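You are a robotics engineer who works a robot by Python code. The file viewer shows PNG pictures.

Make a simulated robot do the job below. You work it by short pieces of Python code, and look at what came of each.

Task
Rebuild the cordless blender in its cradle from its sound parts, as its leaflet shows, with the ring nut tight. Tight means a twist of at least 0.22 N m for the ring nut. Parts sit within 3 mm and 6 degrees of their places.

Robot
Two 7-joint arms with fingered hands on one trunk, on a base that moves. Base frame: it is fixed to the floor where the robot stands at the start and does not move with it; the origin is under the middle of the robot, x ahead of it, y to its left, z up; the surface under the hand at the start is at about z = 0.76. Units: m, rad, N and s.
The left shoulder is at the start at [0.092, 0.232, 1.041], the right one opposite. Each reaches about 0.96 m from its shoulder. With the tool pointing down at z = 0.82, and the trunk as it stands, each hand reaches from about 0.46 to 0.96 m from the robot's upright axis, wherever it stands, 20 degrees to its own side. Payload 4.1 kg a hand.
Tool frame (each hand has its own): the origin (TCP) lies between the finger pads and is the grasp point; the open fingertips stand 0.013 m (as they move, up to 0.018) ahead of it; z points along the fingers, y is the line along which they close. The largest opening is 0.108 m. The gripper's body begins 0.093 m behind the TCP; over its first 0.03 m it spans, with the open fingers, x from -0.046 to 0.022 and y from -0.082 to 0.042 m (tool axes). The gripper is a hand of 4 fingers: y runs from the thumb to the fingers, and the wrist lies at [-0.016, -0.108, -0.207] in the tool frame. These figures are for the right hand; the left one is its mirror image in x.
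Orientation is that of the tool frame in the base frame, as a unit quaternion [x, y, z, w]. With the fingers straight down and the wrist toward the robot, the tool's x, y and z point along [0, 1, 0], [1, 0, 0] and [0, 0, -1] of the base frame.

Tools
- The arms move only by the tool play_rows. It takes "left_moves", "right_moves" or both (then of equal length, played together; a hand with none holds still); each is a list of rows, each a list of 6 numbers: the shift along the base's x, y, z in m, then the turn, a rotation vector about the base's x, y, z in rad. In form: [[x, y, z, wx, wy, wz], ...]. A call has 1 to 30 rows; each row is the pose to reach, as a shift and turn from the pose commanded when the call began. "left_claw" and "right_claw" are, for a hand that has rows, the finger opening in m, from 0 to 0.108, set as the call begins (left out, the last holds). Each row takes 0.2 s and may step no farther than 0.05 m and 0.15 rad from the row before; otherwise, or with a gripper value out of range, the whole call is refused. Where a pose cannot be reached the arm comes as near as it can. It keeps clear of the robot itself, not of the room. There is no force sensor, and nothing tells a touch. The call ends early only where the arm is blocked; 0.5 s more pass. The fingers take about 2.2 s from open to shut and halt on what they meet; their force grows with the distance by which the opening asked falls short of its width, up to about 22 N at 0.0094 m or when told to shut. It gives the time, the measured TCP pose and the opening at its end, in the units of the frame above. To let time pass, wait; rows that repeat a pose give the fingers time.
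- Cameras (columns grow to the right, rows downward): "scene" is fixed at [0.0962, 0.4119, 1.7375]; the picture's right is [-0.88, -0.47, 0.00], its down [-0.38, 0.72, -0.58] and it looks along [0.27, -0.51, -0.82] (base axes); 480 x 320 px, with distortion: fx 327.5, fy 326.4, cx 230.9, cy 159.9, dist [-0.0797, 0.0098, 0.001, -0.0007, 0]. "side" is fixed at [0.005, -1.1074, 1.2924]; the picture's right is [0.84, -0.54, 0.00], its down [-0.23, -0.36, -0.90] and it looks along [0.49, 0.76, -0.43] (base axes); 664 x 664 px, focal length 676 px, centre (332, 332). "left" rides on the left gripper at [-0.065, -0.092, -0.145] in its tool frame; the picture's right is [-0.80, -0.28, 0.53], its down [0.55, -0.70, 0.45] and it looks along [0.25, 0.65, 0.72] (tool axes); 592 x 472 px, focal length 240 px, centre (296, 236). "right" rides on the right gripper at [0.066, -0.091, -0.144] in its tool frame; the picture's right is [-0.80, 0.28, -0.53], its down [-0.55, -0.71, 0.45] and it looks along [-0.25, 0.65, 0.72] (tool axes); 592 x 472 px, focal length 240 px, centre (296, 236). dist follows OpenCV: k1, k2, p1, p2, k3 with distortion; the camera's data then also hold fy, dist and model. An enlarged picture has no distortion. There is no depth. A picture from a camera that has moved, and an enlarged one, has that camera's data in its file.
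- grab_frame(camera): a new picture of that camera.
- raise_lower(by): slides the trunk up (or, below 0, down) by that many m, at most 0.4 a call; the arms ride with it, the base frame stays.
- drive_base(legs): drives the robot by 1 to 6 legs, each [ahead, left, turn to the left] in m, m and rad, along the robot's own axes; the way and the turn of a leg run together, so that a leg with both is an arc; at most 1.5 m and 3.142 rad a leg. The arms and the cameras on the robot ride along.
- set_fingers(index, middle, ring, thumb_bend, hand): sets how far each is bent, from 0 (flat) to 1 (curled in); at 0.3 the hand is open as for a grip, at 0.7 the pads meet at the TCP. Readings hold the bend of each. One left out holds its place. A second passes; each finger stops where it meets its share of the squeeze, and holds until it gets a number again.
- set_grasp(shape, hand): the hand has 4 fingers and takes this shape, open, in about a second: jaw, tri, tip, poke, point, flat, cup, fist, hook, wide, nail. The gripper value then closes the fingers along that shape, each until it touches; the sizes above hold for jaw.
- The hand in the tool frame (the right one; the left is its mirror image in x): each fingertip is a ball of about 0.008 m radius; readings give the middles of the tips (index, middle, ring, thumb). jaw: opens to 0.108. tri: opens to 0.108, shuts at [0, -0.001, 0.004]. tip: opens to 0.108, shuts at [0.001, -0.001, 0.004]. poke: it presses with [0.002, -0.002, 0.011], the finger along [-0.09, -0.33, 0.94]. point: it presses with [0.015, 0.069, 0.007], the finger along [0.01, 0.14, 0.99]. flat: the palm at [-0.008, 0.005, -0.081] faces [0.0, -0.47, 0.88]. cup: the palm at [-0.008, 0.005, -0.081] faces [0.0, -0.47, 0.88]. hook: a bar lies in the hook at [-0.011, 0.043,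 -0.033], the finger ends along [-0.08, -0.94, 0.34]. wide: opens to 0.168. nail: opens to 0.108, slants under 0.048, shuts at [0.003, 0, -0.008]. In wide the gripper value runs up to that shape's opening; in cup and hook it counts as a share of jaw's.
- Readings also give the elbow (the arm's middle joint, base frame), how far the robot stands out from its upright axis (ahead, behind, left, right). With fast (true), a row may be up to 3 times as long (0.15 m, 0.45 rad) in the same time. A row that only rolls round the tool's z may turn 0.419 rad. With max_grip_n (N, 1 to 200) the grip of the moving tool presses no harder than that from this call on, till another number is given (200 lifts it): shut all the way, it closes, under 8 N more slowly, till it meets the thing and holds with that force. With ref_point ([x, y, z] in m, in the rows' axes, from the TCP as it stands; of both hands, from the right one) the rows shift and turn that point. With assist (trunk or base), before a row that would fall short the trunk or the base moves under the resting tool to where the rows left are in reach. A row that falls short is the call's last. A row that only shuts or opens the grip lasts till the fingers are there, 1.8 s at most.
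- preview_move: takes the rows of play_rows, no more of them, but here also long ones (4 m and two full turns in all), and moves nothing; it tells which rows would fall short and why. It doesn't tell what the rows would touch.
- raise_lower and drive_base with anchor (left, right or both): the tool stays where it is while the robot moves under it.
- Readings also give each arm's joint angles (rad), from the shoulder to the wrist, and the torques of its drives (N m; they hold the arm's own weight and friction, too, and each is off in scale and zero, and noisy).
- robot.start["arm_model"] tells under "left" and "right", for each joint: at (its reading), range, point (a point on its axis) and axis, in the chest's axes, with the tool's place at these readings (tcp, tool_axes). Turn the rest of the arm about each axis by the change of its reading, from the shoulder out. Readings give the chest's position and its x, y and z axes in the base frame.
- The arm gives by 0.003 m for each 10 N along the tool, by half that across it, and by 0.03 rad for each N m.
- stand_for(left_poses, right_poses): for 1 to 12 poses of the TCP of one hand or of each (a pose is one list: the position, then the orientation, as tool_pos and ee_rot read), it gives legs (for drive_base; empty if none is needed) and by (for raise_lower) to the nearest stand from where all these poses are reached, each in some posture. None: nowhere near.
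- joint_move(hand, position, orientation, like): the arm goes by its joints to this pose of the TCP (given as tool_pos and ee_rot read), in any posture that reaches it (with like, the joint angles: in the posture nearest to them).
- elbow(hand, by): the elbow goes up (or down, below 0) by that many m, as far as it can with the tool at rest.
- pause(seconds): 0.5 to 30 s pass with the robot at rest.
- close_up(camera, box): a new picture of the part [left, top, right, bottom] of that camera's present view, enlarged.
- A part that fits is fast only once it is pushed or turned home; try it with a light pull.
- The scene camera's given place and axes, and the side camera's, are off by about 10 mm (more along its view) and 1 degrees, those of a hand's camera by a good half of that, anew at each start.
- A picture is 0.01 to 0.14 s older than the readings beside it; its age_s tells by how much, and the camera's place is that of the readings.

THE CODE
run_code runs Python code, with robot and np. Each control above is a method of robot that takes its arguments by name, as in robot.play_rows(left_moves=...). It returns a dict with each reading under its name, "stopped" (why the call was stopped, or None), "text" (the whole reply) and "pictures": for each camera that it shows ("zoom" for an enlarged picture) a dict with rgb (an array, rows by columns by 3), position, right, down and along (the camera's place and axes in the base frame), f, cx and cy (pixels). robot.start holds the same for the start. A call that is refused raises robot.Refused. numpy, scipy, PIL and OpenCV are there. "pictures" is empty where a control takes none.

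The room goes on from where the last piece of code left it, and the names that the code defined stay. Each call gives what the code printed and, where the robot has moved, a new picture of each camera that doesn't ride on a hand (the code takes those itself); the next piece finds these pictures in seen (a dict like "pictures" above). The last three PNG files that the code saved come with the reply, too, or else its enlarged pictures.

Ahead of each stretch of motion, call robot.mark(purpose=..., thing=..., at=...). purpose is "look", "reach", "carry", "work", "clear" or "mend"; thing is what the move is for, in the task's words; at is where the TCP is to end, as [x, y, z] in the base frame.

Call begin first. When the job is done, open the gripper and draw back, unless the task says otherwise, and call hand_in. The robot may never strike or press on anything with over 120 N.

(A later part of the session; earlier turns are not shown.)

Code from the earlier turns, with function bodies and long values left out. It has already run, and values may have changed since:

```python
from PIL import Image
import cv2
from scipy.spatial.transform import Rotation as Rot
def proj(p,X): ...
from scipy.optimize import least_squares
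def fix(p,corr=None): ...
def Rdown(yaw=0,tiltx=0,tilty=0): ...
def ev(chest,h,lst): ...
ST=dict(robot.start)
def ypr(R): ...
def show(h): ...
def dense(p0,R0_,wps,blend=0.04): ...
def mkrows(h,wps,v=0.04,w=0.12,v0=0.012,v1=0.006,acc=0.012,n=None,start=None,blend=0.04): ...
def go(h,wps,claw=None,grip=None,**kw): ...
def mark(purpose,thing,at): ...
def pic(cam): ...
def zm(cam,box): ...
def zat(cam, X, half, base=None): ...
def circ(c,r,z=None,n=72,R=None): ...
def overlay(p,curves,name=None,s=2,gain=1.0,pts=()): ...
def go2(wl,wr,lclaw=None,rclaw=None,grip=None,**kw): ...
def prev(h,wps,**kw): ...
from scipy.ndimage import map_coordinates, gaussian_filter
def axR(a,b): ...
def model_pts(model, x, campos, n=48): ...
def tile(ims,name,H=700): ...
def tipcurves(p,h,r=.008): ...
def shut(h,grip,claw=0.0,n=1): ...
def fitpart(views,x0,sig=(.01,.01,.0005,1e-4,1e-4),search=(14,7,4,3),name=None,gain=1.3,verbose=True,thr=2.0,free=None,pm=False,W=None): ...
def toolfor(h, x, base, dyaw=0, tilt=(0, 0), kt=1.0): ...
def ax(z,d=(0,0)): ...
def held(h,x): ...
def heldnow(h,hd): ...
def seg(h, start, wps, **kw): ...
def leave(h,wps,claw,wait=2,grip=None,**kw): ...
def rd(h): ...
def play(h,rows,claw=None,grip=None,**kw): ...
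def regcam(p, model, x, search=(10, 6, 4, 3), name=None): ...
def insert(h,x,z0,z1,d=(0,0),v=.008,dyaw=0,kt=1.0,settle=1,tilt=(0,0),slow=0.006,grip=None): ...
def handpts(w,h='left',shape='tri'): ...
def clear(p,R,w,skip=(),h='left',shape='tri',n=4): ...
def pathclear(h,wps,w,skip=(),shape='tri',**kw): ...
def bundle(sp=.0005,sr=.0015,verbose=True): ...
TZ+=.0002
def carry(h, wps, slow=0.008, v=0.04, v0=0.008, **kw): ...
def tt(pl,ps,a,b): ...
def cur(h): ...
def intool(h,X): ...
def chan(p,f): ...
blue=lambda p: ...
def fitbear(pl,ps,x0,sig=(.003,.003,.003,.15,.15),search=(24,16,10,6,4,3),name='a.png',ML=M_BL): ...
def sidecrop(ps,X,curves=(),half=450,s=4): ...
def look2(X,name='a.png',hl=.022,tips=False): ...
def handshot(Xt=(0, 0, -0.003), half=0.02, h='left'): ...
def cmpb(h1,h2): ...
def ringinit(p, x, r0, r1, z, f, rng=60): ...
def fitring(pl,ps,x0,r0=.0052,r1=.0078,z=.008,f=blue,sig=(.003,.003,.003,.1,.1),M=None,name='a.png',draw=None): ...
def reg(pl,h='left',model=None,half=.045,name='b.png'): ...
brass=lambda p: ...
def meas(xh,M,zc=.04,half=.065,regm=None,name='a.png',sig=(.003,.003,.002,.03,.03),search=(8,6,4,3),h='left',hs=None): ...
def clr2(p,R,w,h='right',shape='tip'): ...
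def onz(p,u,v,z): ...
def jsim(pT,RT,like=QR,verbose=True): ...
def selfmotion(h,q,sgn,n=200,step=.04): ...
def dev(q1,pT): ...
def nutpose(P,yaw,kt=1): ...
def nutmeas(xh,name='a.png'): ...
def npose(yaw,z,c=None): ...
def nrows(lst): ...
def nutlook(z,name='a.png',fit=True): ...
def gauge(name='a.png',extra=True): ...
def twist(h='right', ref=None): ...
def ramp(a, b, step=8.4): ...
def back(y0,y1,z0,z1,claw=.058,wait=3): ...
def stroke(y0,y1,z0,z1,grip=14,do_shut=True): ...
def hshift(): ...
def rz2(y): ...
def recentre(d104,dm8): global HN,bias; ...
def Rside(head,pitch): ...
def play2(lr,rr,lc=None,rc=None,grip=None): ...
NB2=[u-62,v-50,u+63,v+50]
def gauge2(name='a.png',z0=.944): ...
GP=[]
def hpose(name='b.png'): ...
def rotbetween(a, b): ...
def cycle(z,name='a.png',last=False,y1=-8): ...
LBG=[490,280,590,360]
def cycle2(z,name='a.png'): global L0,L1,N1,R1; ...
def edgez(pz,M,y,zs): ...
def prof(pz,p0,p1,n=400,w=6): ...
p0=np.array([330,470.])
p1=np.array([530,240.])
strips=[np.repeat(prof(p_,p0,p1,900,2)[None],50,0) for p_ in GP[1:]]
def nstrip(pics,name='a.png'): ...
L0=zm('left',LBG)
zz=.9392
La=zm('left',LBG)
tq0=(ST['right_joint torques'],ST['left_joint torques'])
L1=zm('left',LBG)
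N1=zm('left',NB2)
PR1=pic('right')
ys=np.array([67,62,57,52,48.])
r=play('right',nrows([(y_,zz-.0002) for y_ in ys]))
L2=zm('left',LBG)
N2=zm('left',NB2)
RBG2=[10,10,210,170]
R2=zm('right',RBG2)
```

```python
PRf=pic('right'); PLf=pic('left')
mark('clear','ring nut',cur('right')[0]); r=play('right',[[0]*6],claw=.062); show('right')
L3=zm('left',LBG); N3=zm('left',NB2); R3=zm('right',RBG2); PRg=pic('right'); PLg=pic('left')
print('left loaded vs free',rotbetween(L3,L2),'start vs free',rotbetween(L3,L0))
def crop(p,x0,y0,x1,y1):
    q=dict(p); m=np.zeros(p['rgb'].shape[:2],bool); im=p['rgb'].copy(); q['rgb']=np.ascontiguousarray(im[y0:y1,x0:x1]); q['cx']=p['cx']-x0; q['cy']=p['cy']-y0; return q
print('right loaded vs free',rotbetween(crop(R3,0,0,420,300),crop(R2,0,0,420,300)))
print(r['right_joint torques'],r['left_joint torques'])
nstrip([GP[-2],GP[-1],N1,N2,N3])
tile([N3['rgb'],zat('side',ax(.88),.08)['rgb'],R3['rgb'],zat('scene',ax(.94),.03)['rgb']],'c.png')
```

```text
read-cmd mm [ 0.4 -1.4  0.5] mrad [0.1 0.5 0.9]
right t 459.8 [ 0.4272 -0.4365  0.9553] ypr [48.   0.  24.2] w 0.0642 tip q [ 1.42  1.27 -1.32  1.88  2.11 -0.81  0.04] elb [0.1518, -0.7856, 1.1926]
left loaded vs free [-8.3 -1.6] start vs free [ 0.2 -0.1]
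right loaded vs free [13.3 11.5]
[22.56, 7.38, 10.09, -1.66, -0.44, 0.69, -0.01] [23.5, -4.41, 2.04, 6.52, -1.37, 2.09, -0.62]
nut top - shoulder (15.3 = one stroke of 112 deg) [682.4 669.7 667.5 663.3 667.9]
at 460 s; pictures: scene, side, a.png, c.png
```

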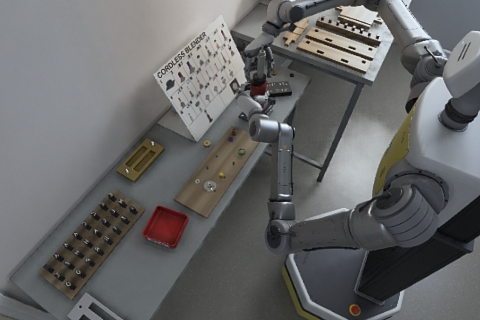

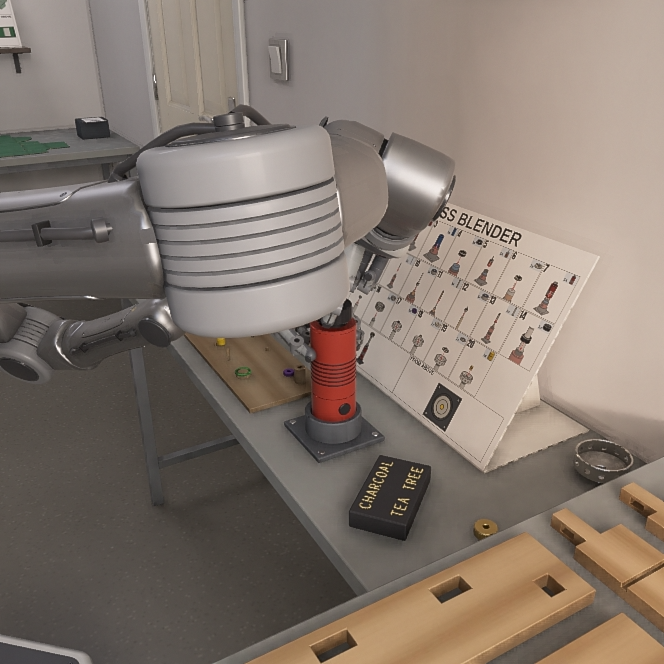

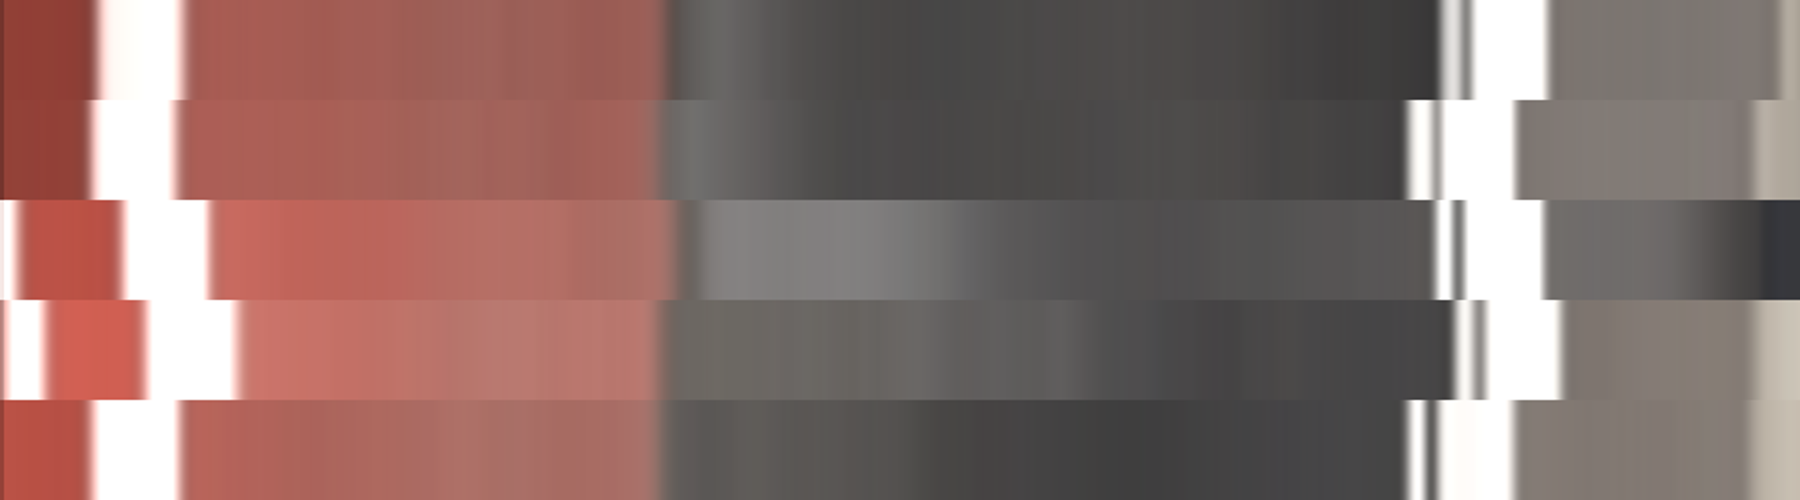

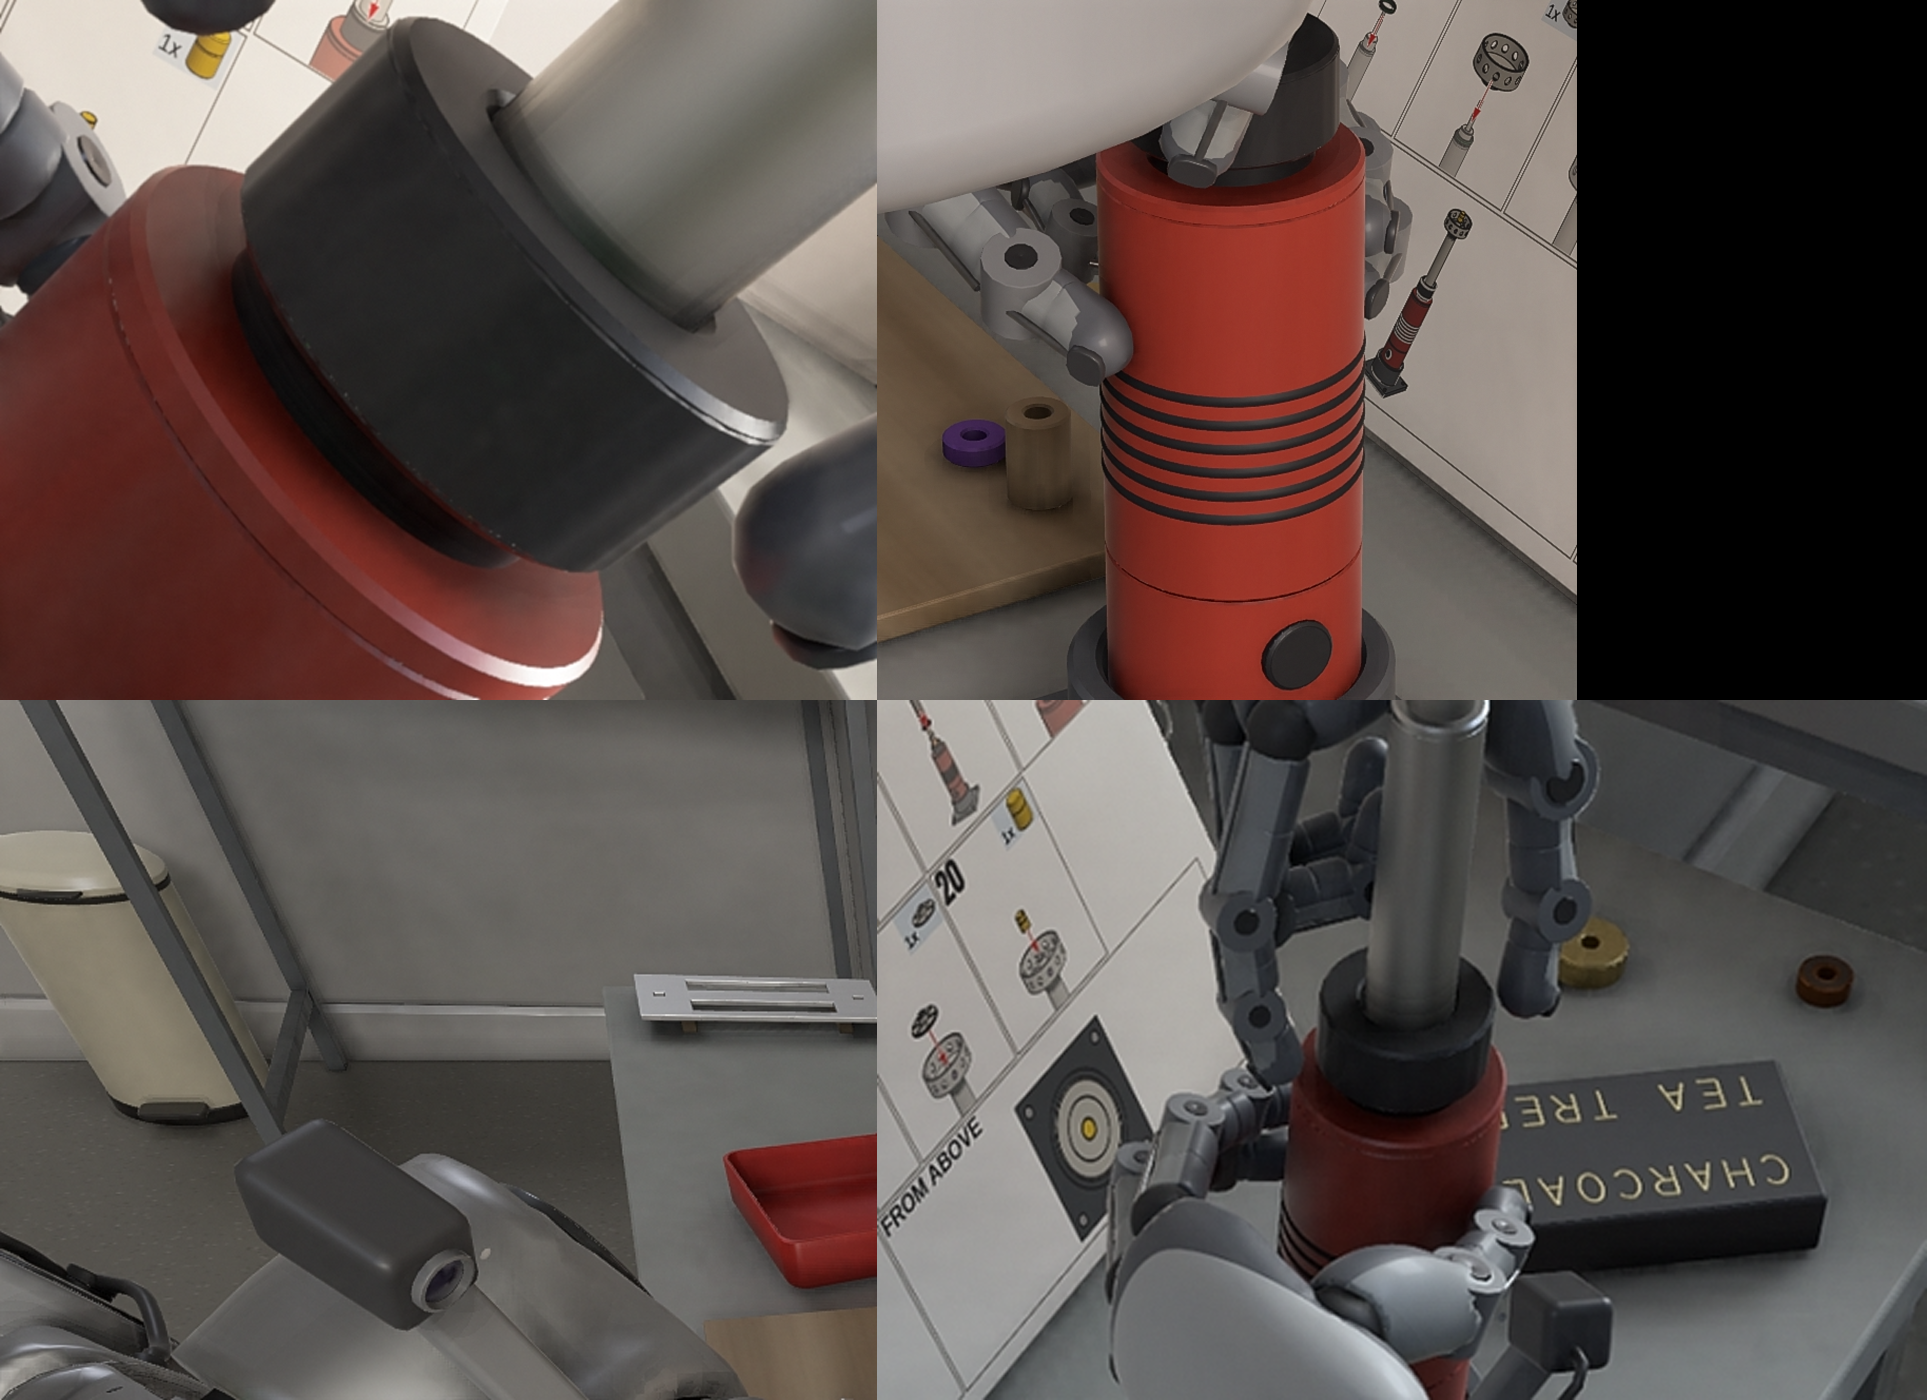

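```python
def flow(a,b):
    ga=cv2.cvtColor(a['rgb'],cv2.COLOR_RGB2GRAY); gb=cv2.cvtColor(b['rgb'],cv2.COLOR_RGB2GRAY)
    gb=np.clip(gb*(ga.mean()/gb.mean()),0,255).astype(np.uint8)
    p0=cv2.goodFeaturesToTrack(ga,500,.01,7); p1,st,er=cv2.calcOpticalFlowPyrLK(ga,gb,p0,None,winSize=(13,13),maxLevel=2)
    ok=st.ravel()==1; return p0.reshape(-1,2)[ok],p1.reshape(-1,2)[ok]
ims=[]; FL={}
for k,(a,b) in dict(right=(PRg,PRf),left=(PLg,PLf)).items():
    p0,p1=flow(a,b); FL[k]=(p0,p1); im=cv2.resize(a['rgb'],None,fx=2,fy=2)
    for u,v in zip(p0,p1): cv2.line(im,tuple((u*2).astype(int)),tuple((u*2+(v-u)*8).astype(int)),(0,255,0),1); cv2.circle(im,tuple((u*2).astype(int)),2,(255,0,255),-1)
    ims.append(im)
Image.fromarray(ims[0]).save('a.png'); Image.fromarray(ims[1]).save('b.png')
```

```text
at 460 s; pictures: a.png, b.png
```

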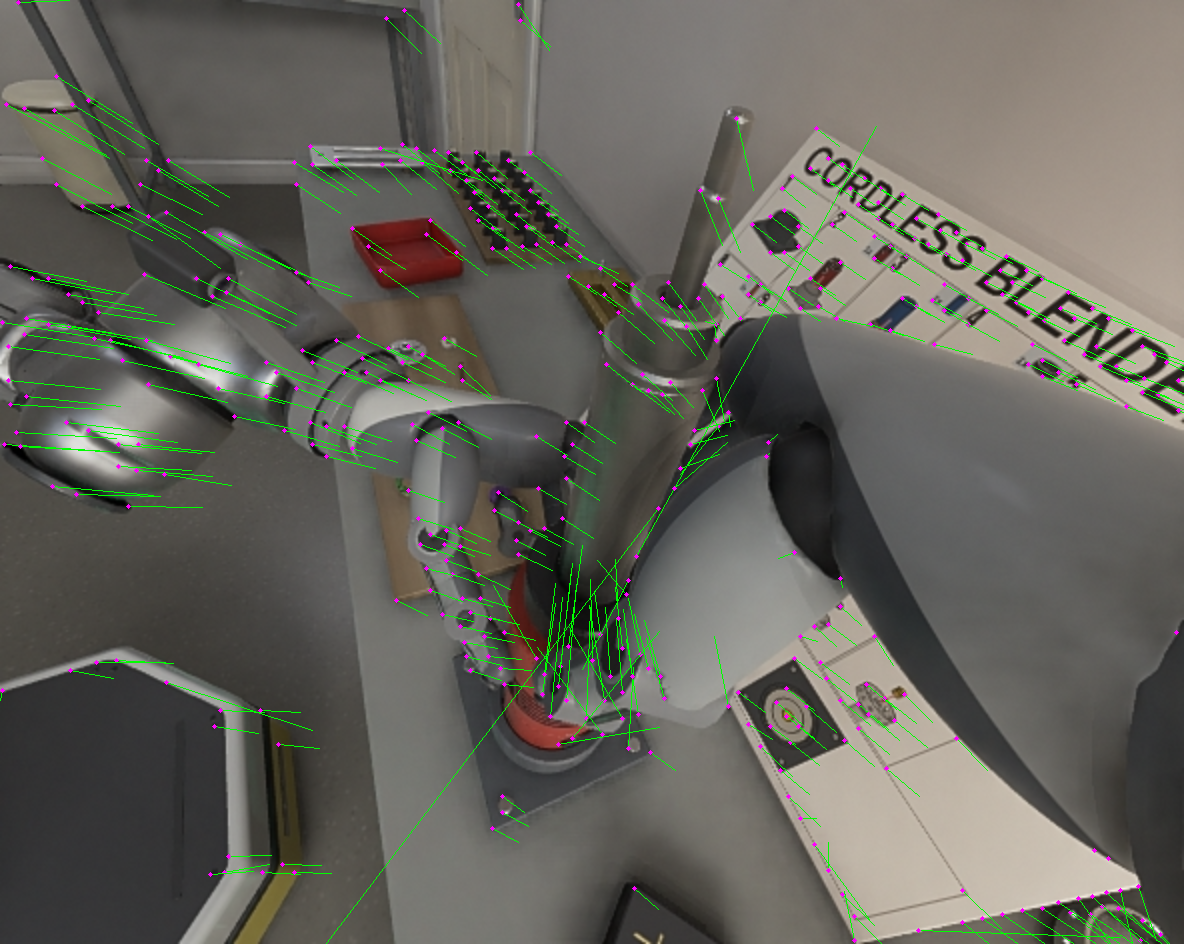

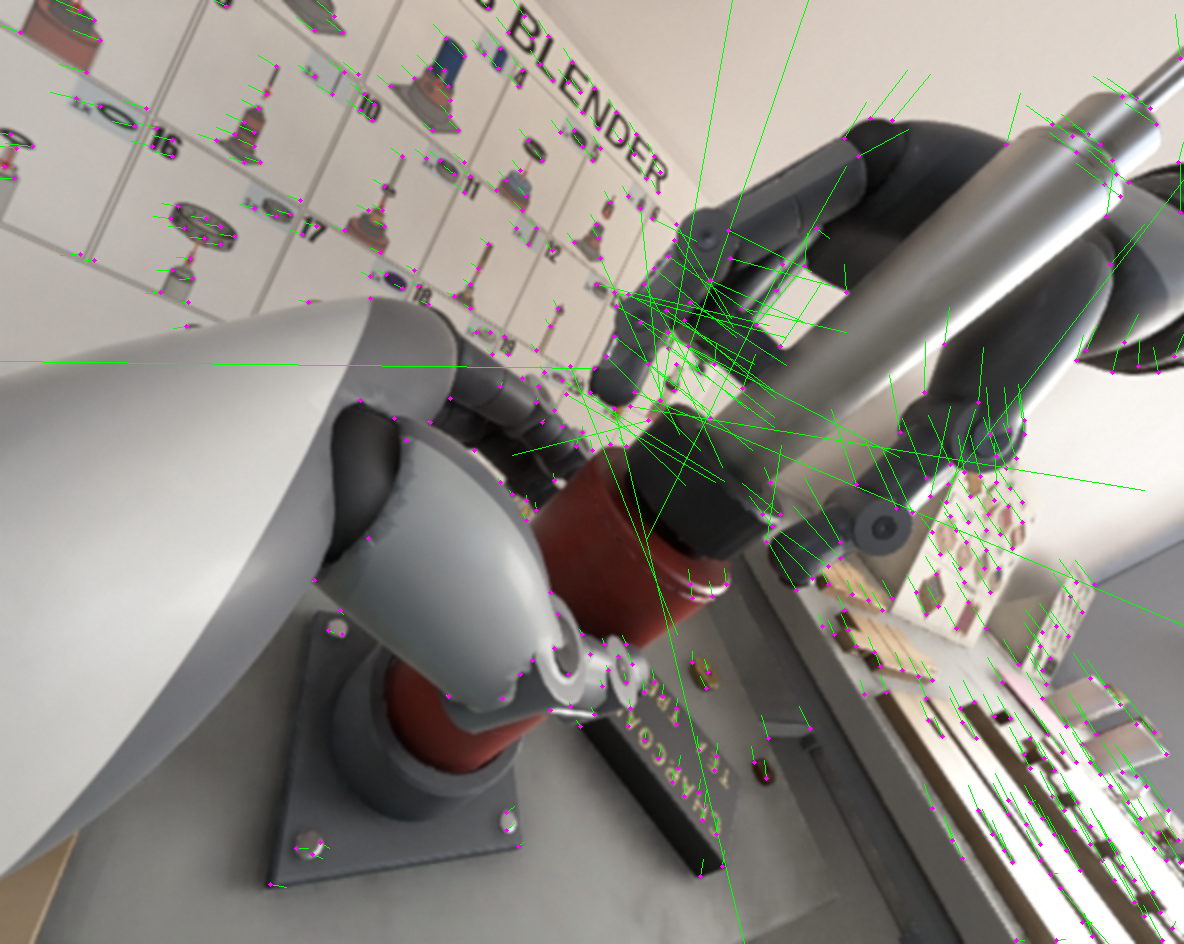

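```python
from matplotlib.path import Path as _P
```

```text
Traceback (most recent call last):
  File "code200", line 1, in <module>
    from matplotlib.path import Path as _P
ModuleNotFoundError: No module named 'matplotlib'
at 460 s; pictures: none, as the robot has not moved
```

```python
def inpoly(poly,pts): 
    c=(np.array(poly)/2).astype(np.float32); return np.array([cv2.pointPolygonTest(c,(float(u),float(v)),False)>=0 for u,v in pts])
def give(k,pA,regions):
    p0,p1=FL[k]; q=fix(pA); X=[];U=[]
    ln=np.array([1,0,-(.69-.555)/(1.03-.762)])
    for poly,kind in regions:
        m=inpoly(poly,p0)
        for a,b in zip(p0[m],p1[m]):
            d=q['along']+q['right']*(a[0]+.5-q['cx'])/q['f']+q['down']*(a[1]+.5-q['cy'])/q['f']
            t=(np.array([.555,0,.762])-q['position'])@ln/(d@ln) if kind=='leaf' else min((kind-q['position'][2])/d[2] if d[2]<-1e-3 else 9,2.5/np.linalg.norm(d))
            X.append(q['position']+t*d); U.append(b-a)
    X=np.array(X);U=np.array(U); tcp=rd(k)[0]; u0=proj(q,X)
    def res(x):
        R=Rot.from_rotvec(x[3:]); Xr=R.inv().apply(X-tcp-x[:3])+tcp
        return (proj(q,Xr)-u0-U).ravel()
    s=least_squares(res,np.zeros(6),loss='cauchy',f_scale=.15,x_scale=1e-3); print(k,len(X),'shift mm',np.round(s.x[:3]*1e3,2),'turn mrad',np.round(s.x[3:]*1e3,1),'med res',np.median(np.abs(s.fun)).round(2),' -> Mz %.2f N m'%(s.x[5]/.03))
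give('right',PRg,[([(0,60),(170,60),(170,205),(0,205)],0.1),([(300,140),(600,140),(610,330),(330,290)],.78),([(790,130),(1184,330),(1184,400),(830,300),(740,290)],'leaf'),([(750,690),(850,620),(940,750),(800,790)],'leaf'),([(480,780),(660,730),(660,900),(480,900)],.77),([(0,640),(300,640),(300,900),(0,900)],.25)])
give('left',PLg,[([(0,0),(560,0),(660,200),(560,300),(0,280)],'leaf'),([(830,620),(1184,700),(1184,944),(980,944)],.86),([(600,700),(790,640),(790,880),(690,880)],.778),([(250,800),(540,800),(540,900),(250,900)],.77)])
```

```text
right 178 shift mm [-1.57  1.78  2.22] turn mrad [ 9.   9.7 10.7] med res 0.05  -> Mz 0.36 N m
left 264 shift mm [ 0.12  0.46 -0.11] turn mrad [ 1.8  1.  -9.1] med res 0.06  -> Mz -0.30 N m
at 460 s; pictures: none, as the robot has not moved
```

```python
y=hpose('b.png')
ps=zat('side',ax(.79),.06)
yc=fitpart([(ps,[('c',.039,.004,.022),('r',.039,.0,'front')])],np.r_[.4282,-.4382,.7705],sig=(.002,.002,.003,1e-5,1e-5),search=(10,6,4,3),free=(.002,.002),pm=True)
GU=np.array([.664,-.70,.78])
tile([zat('side',GU,.04)['rgb'],zat('side',[.387,-.234,.775],.025)['rgb'],zat('scene',[.387,-.234,.775],.025)['rgb'],zat('right',GU,.05)['rgb']],'a.png')
```

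```text
fit [ 0.4285 -0.4397  0.8332] tilt deg [-0.11 -0.07] med px [('side', 0.29, 76), ('scene', 0.86, 62)]
axis at 0.895 [ 0.4284 -0.4397  0.8952]
fit [ 0.4283 -0.4385  0.7698] tilt deg [ 0. -0.] med px [('side', 0.14, 54)]
[('c', 0.0391, 0.004, 0.022), ('r', 0.0391, -0.0003, 'front')]
at 460 s; pictures: b.png, a.png
```

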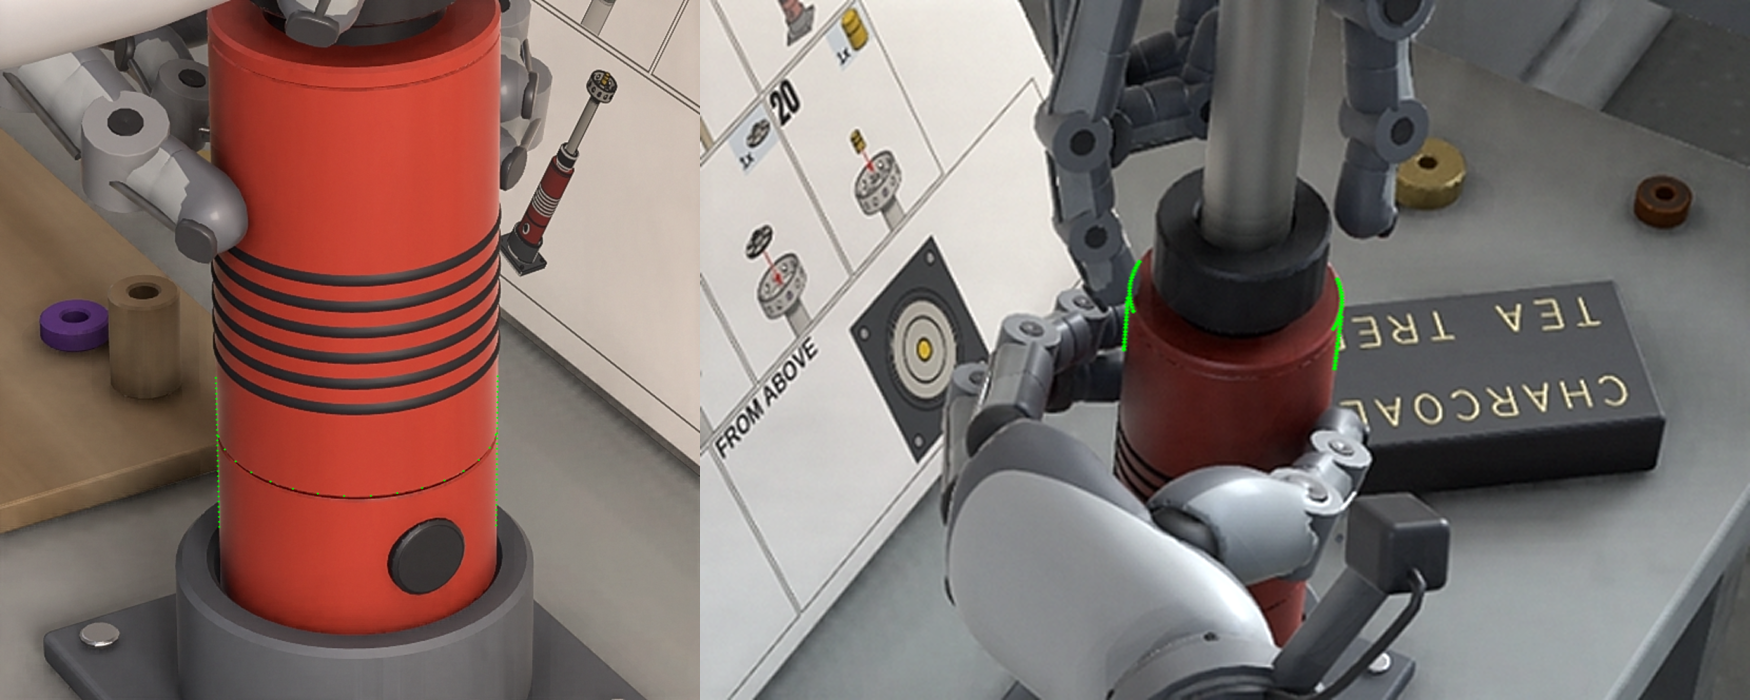

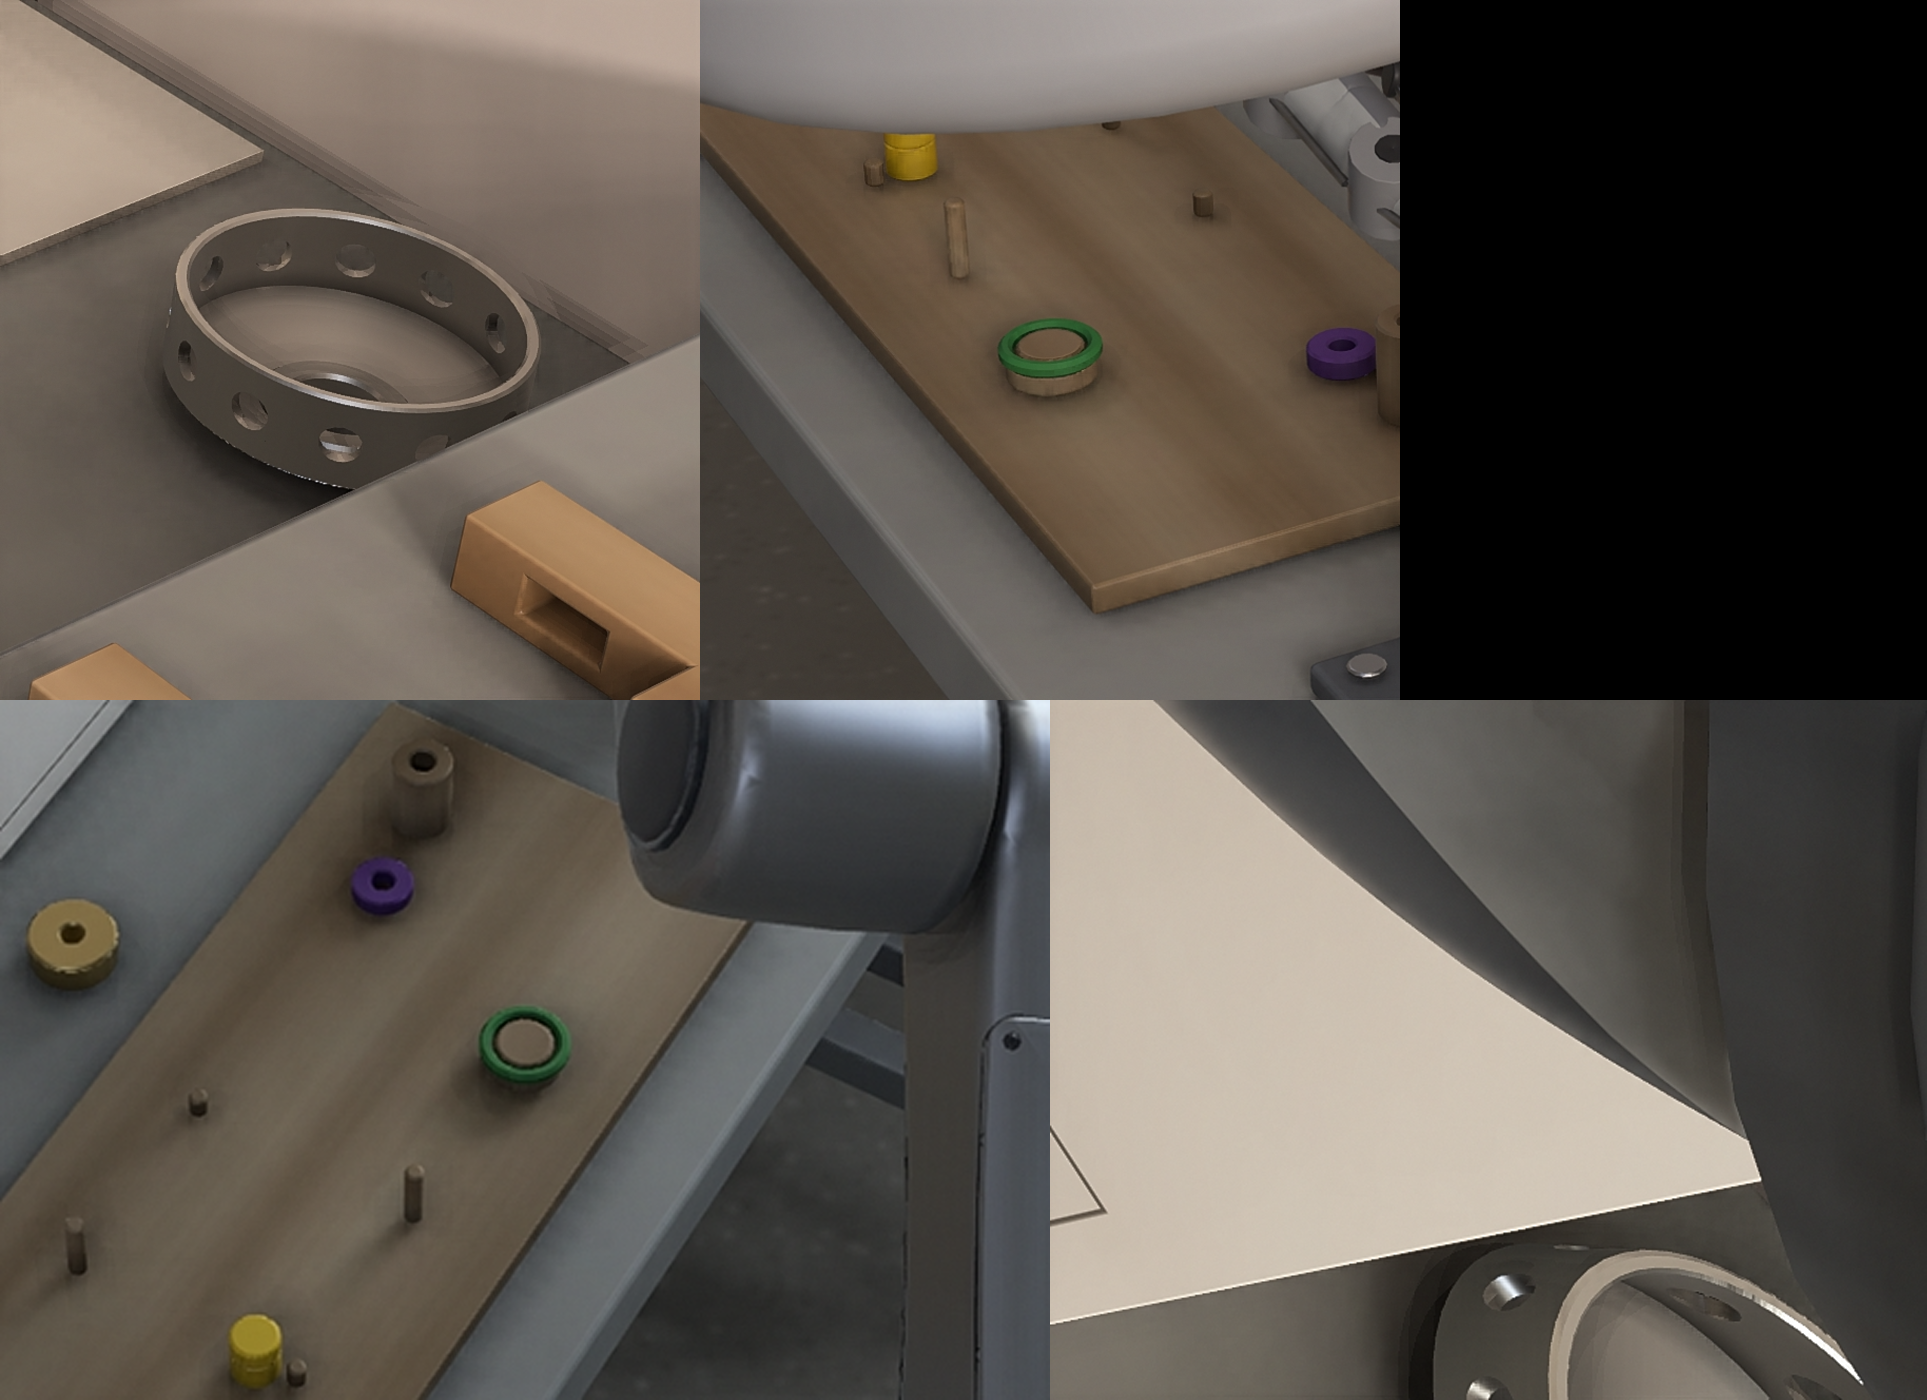

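```python
green=lambda p:chan(p,lambda r,g,b:(g-(r+b)/2)*4)
X0=np.array([.387,-.234,.7735])
ps=zat('side',X0,.02); pc=zat('scene',X0,.02)
M_OR=[('r',.0128,.0024,'back'),('r',.0126,.0006,'front'),('r',.0092,.0028,(-60,60))]
x=fitpart([(green(ps),M_OR),(green(pc),M_OR)],X0,sig=(.002,.002,.002,1e-4,1e-4),search=(8,5,3),free=(.0006,.0006),pm=True)
def big(p,X,curves=(),half=110,s=8):
    return sidecrop(p,X,curves,half=half*s//2,s=s)
tile([big(ps,x[:3],[model_pts(M_OR,x,fix(ps)['position'])[0]],half=140),big(pc,x[:3],[model_pts(M_OR,x,fix(pc)['position'])[0]],half=100)],'a.png'); xo=x
psg=zat('side',GU,.04); pcg=zat('scene',GU,.04)
M_GU=[('r',.0335,.0268,'back'),('r',.031,.0268,'all'),('c',.0337,.012,.025,(-1,))]
xg=fitpart([(psg,M_GU)],np.r_[.664,-.70,TZ],sig=(.004,.004,.0003,1e-4,1e-4),search=(14,8,5,3),free=(.001,.0005),pm=True)
tile([overlay(psg,[model_pts(M_GU,xg,fix(psg)['position'])[0]],s=2),pcg['rgb']],'b.png')
```

```text
fit [ 0.3871 -0.2348  0.7746] tilt deg [-0. -0.] med px [('side', 0.23, 64), ('scene', 0.07, 64)]
[('r', 0.0128, 0.0028, 'back'), ('r', 0.0126, 0.0003, 'front'), ('r', 0.0093, 0.0028, (-60, 60))]
fit [ 0.6659 -0.6982  0.7619] tilt deg [0. 0.] med px [('side', 0.28, 82)]
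[('r', 0.0322, 0.0266, 'back'), ('r', 0.0315, 0.0271, 'all'), ('c', 0.0337, 0.012, 0.025, (-1,))]
at 460 s; pictures: a.png, b.png
```

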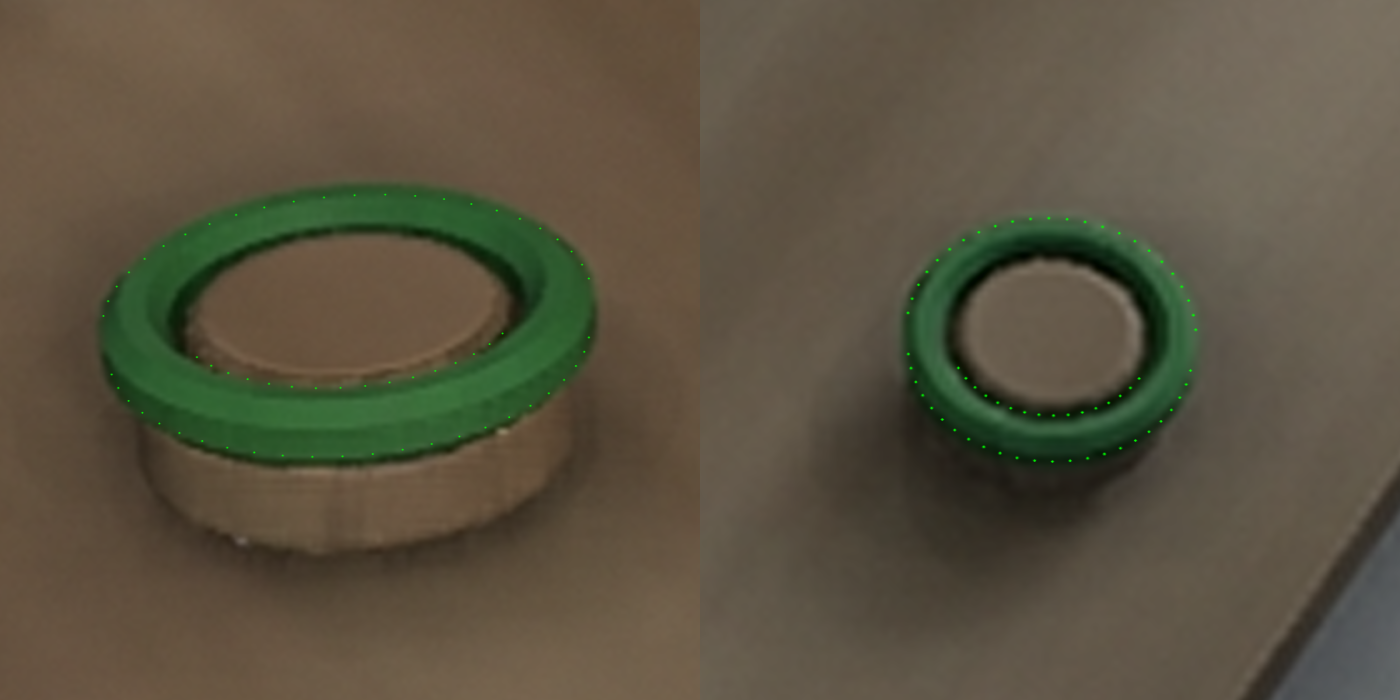

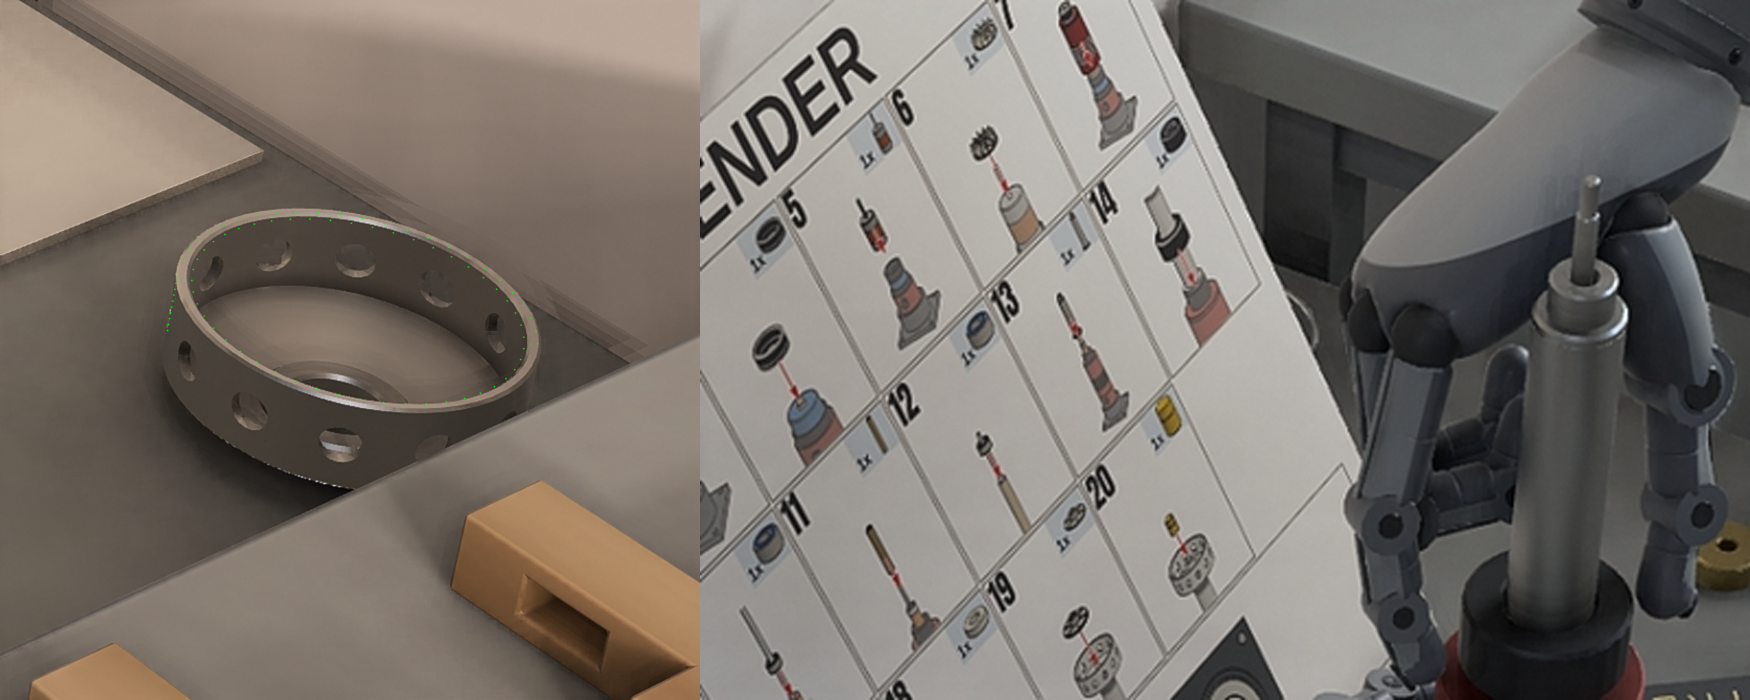

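```python
xo=np.array([.3871,-.2348,.7742,0,0]); xg=np.array([.6659,-.6982,TZ,0,0])
p0,R0=cur('right')
wr=[(p0+[.033,-.030,.016],R0),(np.array([.505,-.62,.945]),Rdown(15,0,8)),(np.array([.62,-.695,.885]),Rdown(0)),(np.array([.664,-.696,.825]),Rdown(0))]
pts,rs=dense(p0,R0,wr); best={}
AX=np.array([.4285,-.4397])
def stackclr(p,R,w,h,shape,top=1.094):
    P=handpts(w,h,shape); X=P[:,:3]@R.T+p; d=np.linalg.norm(X[:,:2]-AX,axis=1); out=[]
    for r_,zt in STK: out.append((np.hypot(np.maximum(d-r_,0),np.maximum(X[:,2]-zt,0))-P[:,3]).min())
    return round(min(out)*1e3)
STK=[(.03,.931),(.0245,.958),(.0125,1.054),(.009,1.065),(.003,1.094)]
for i,(p,R) in enumerate(list(zip(pts,rs.as_matrix()))[::8]):
    c=clr2(p,R,.062); c['stack']=stackclr(p,R,.062,'right','tip')
    if i<6: print(c['stack'],end=' ')
    for k,v in c.items(): best[k]=min(best.get(k,999),v)
print(best, clr2(wr[-1][0],wr[-1][1],.108,shape='tri'))
p0l,R0l=cur('left'); RO=Rdown(-50); pO=np.r_[xo[:2],.7692]-RO@[-.0016,0,0]
wl=[(p0l-R0l[:,2]*.06,R0l),(np.array([.40,-.27,.885]),Rdown(-40,0,-20)),(pO+[0,0,.035],RO)]
print(len(mkrows('right',wr)),len(mkrows('left',wl)))
prev('right',wr); prev('left',wl); pathclear('left',wl,.09,skip=('stack','stack3','neck','coupin','shaftin','bear1'))
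print(ev(np.array(ST['chest position']),'right',[wr[-1],(np.array([.666,-.698,.78]),Rdown(0))]))
```

```text
1 3 5 5 6 6 {'t2': 46, 'wood': 72, 'leaf': 18, 'brass': 138, 'soap': 119, 'wall': 27, 'guard': 24, 'nut': 69, 'stack': 1} {'t2': 46, 'wood': 74, 'leaf': 44, 'brass': 124, 'soap': 113, 'wall': 0, 'guard': 34, 'nut': 51}
16 18
every row is in reach
right fingertips at the last pose, as now bent (base frame): [[0.702, -0.696, 0.82], [0.66, -0.706, 0.876], [0.656, -0.723, 0.885], [0.625, -0.7, 0.822]]
every row is in reach
left fingertips at the last pose, as now bent (base frame): [[0.402, -0.264, 0.8], [0.416, -0.253, 0.8], [0.407, -0.214, 0.875], [0.368, -0.203, 0.801]]
path clearance (20, 'stand', array([ 0.388, -0.234,  0.805]))
0.97 0.88
at 460 s; pictures: scene, side
```

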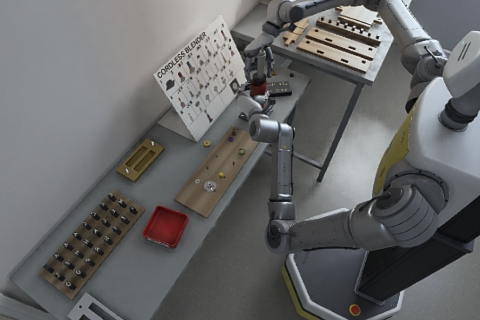

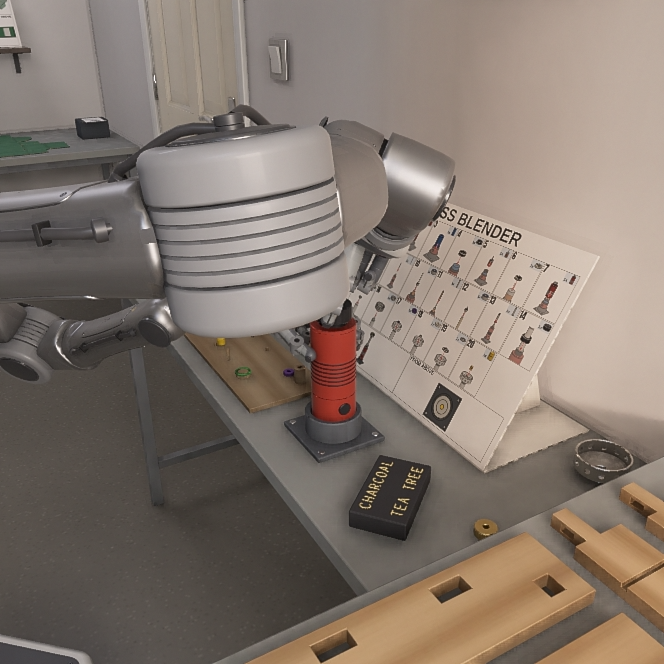

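```python
wr=[(p0+[.036,-.033,.018],R0),(np.array([.497,-.62,.945]),Rdown(15,0,8)),(np.array([.585,-.70,.885]),Rdown(0)),(np.array([.625,-.70,.83]),Rdown(0))]
lr=[[0]*6]*3+mkrows('left',wl,n=18); rr=mkrows('right',wr,n=21,v0=.008)
pts,rs=dense(p0,R0,wr); best={}
for p,R in list(zip(pts,rs.as_matrix()))[::8]:
    for k,v in clr2(p,R,.07).items(): best[k]=min(best.get(k,999),v)
print(best,clr2(*wr[-1],.108,shape='tri'))
mark('reach','O-ring',wl[-1][0])
r=play2(lr,rr,.088,.07); show('left'); show('right')
y=hpose('b.png')
tile([pic('left')['rgb'],pic('right')['rgb']],'a.png')
```

```text
{'t2': 44, 'wood': 59, 'leaf': 31, 'brass': 108, 'soap': 100, 'wall': 62, 'guard': 28, 'nut': 43} {'t2': 44, 'wood': 59, 'leaf': 49, 'brass': 93, 'soap': 87, 'wall': 39, 'guard': 28, 'nut': 38}
  left read-cmd mm [ 0.1 -0.6  0.8] mrad [0.7 3.4 0.4] w 0.0885 [-0.0107, 0.0508, 0.0043] [0.0064, -0.0513, 0.0021]
  right read-cmd mm [ 1.8  0.5 -1.8] mrad [ 2.8 -0.  -1.4] w 0.0737 [0.0, 0.0431, 0.004] [-0.0044, -0.043, 0.0031]
left t 464.5 [ 0.3883 -0.2338  0.8042] ypr [-50.12   0.04  -0.09] w 0.0885 tri q [ 1.12  0.84 -1.36  2.13  0.78 -0.95  0.81] elb [0.2238, 0.1847, 1.0373]
right t 464.5 [ 0.625 -0.7    0.83 ] ypr [-0.  0. -0.] w 0.0737 tip q [ 1.31  1.12 -1.6   1.31  1.31 -0.62  0.7 ] elb [0.1846, -0.7618, 1.1313]
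fit [ 0.4285 -0.4397  0.8332] tilt deg [-0.12 -0.07] med px [('side', 0.25, 75), ('scene', 0.81, 62)]
axis at 0.895 [ 0.4284 -0.4398  0.8952]
at 464 s; pictures: scene, side, b.png, a.png
```

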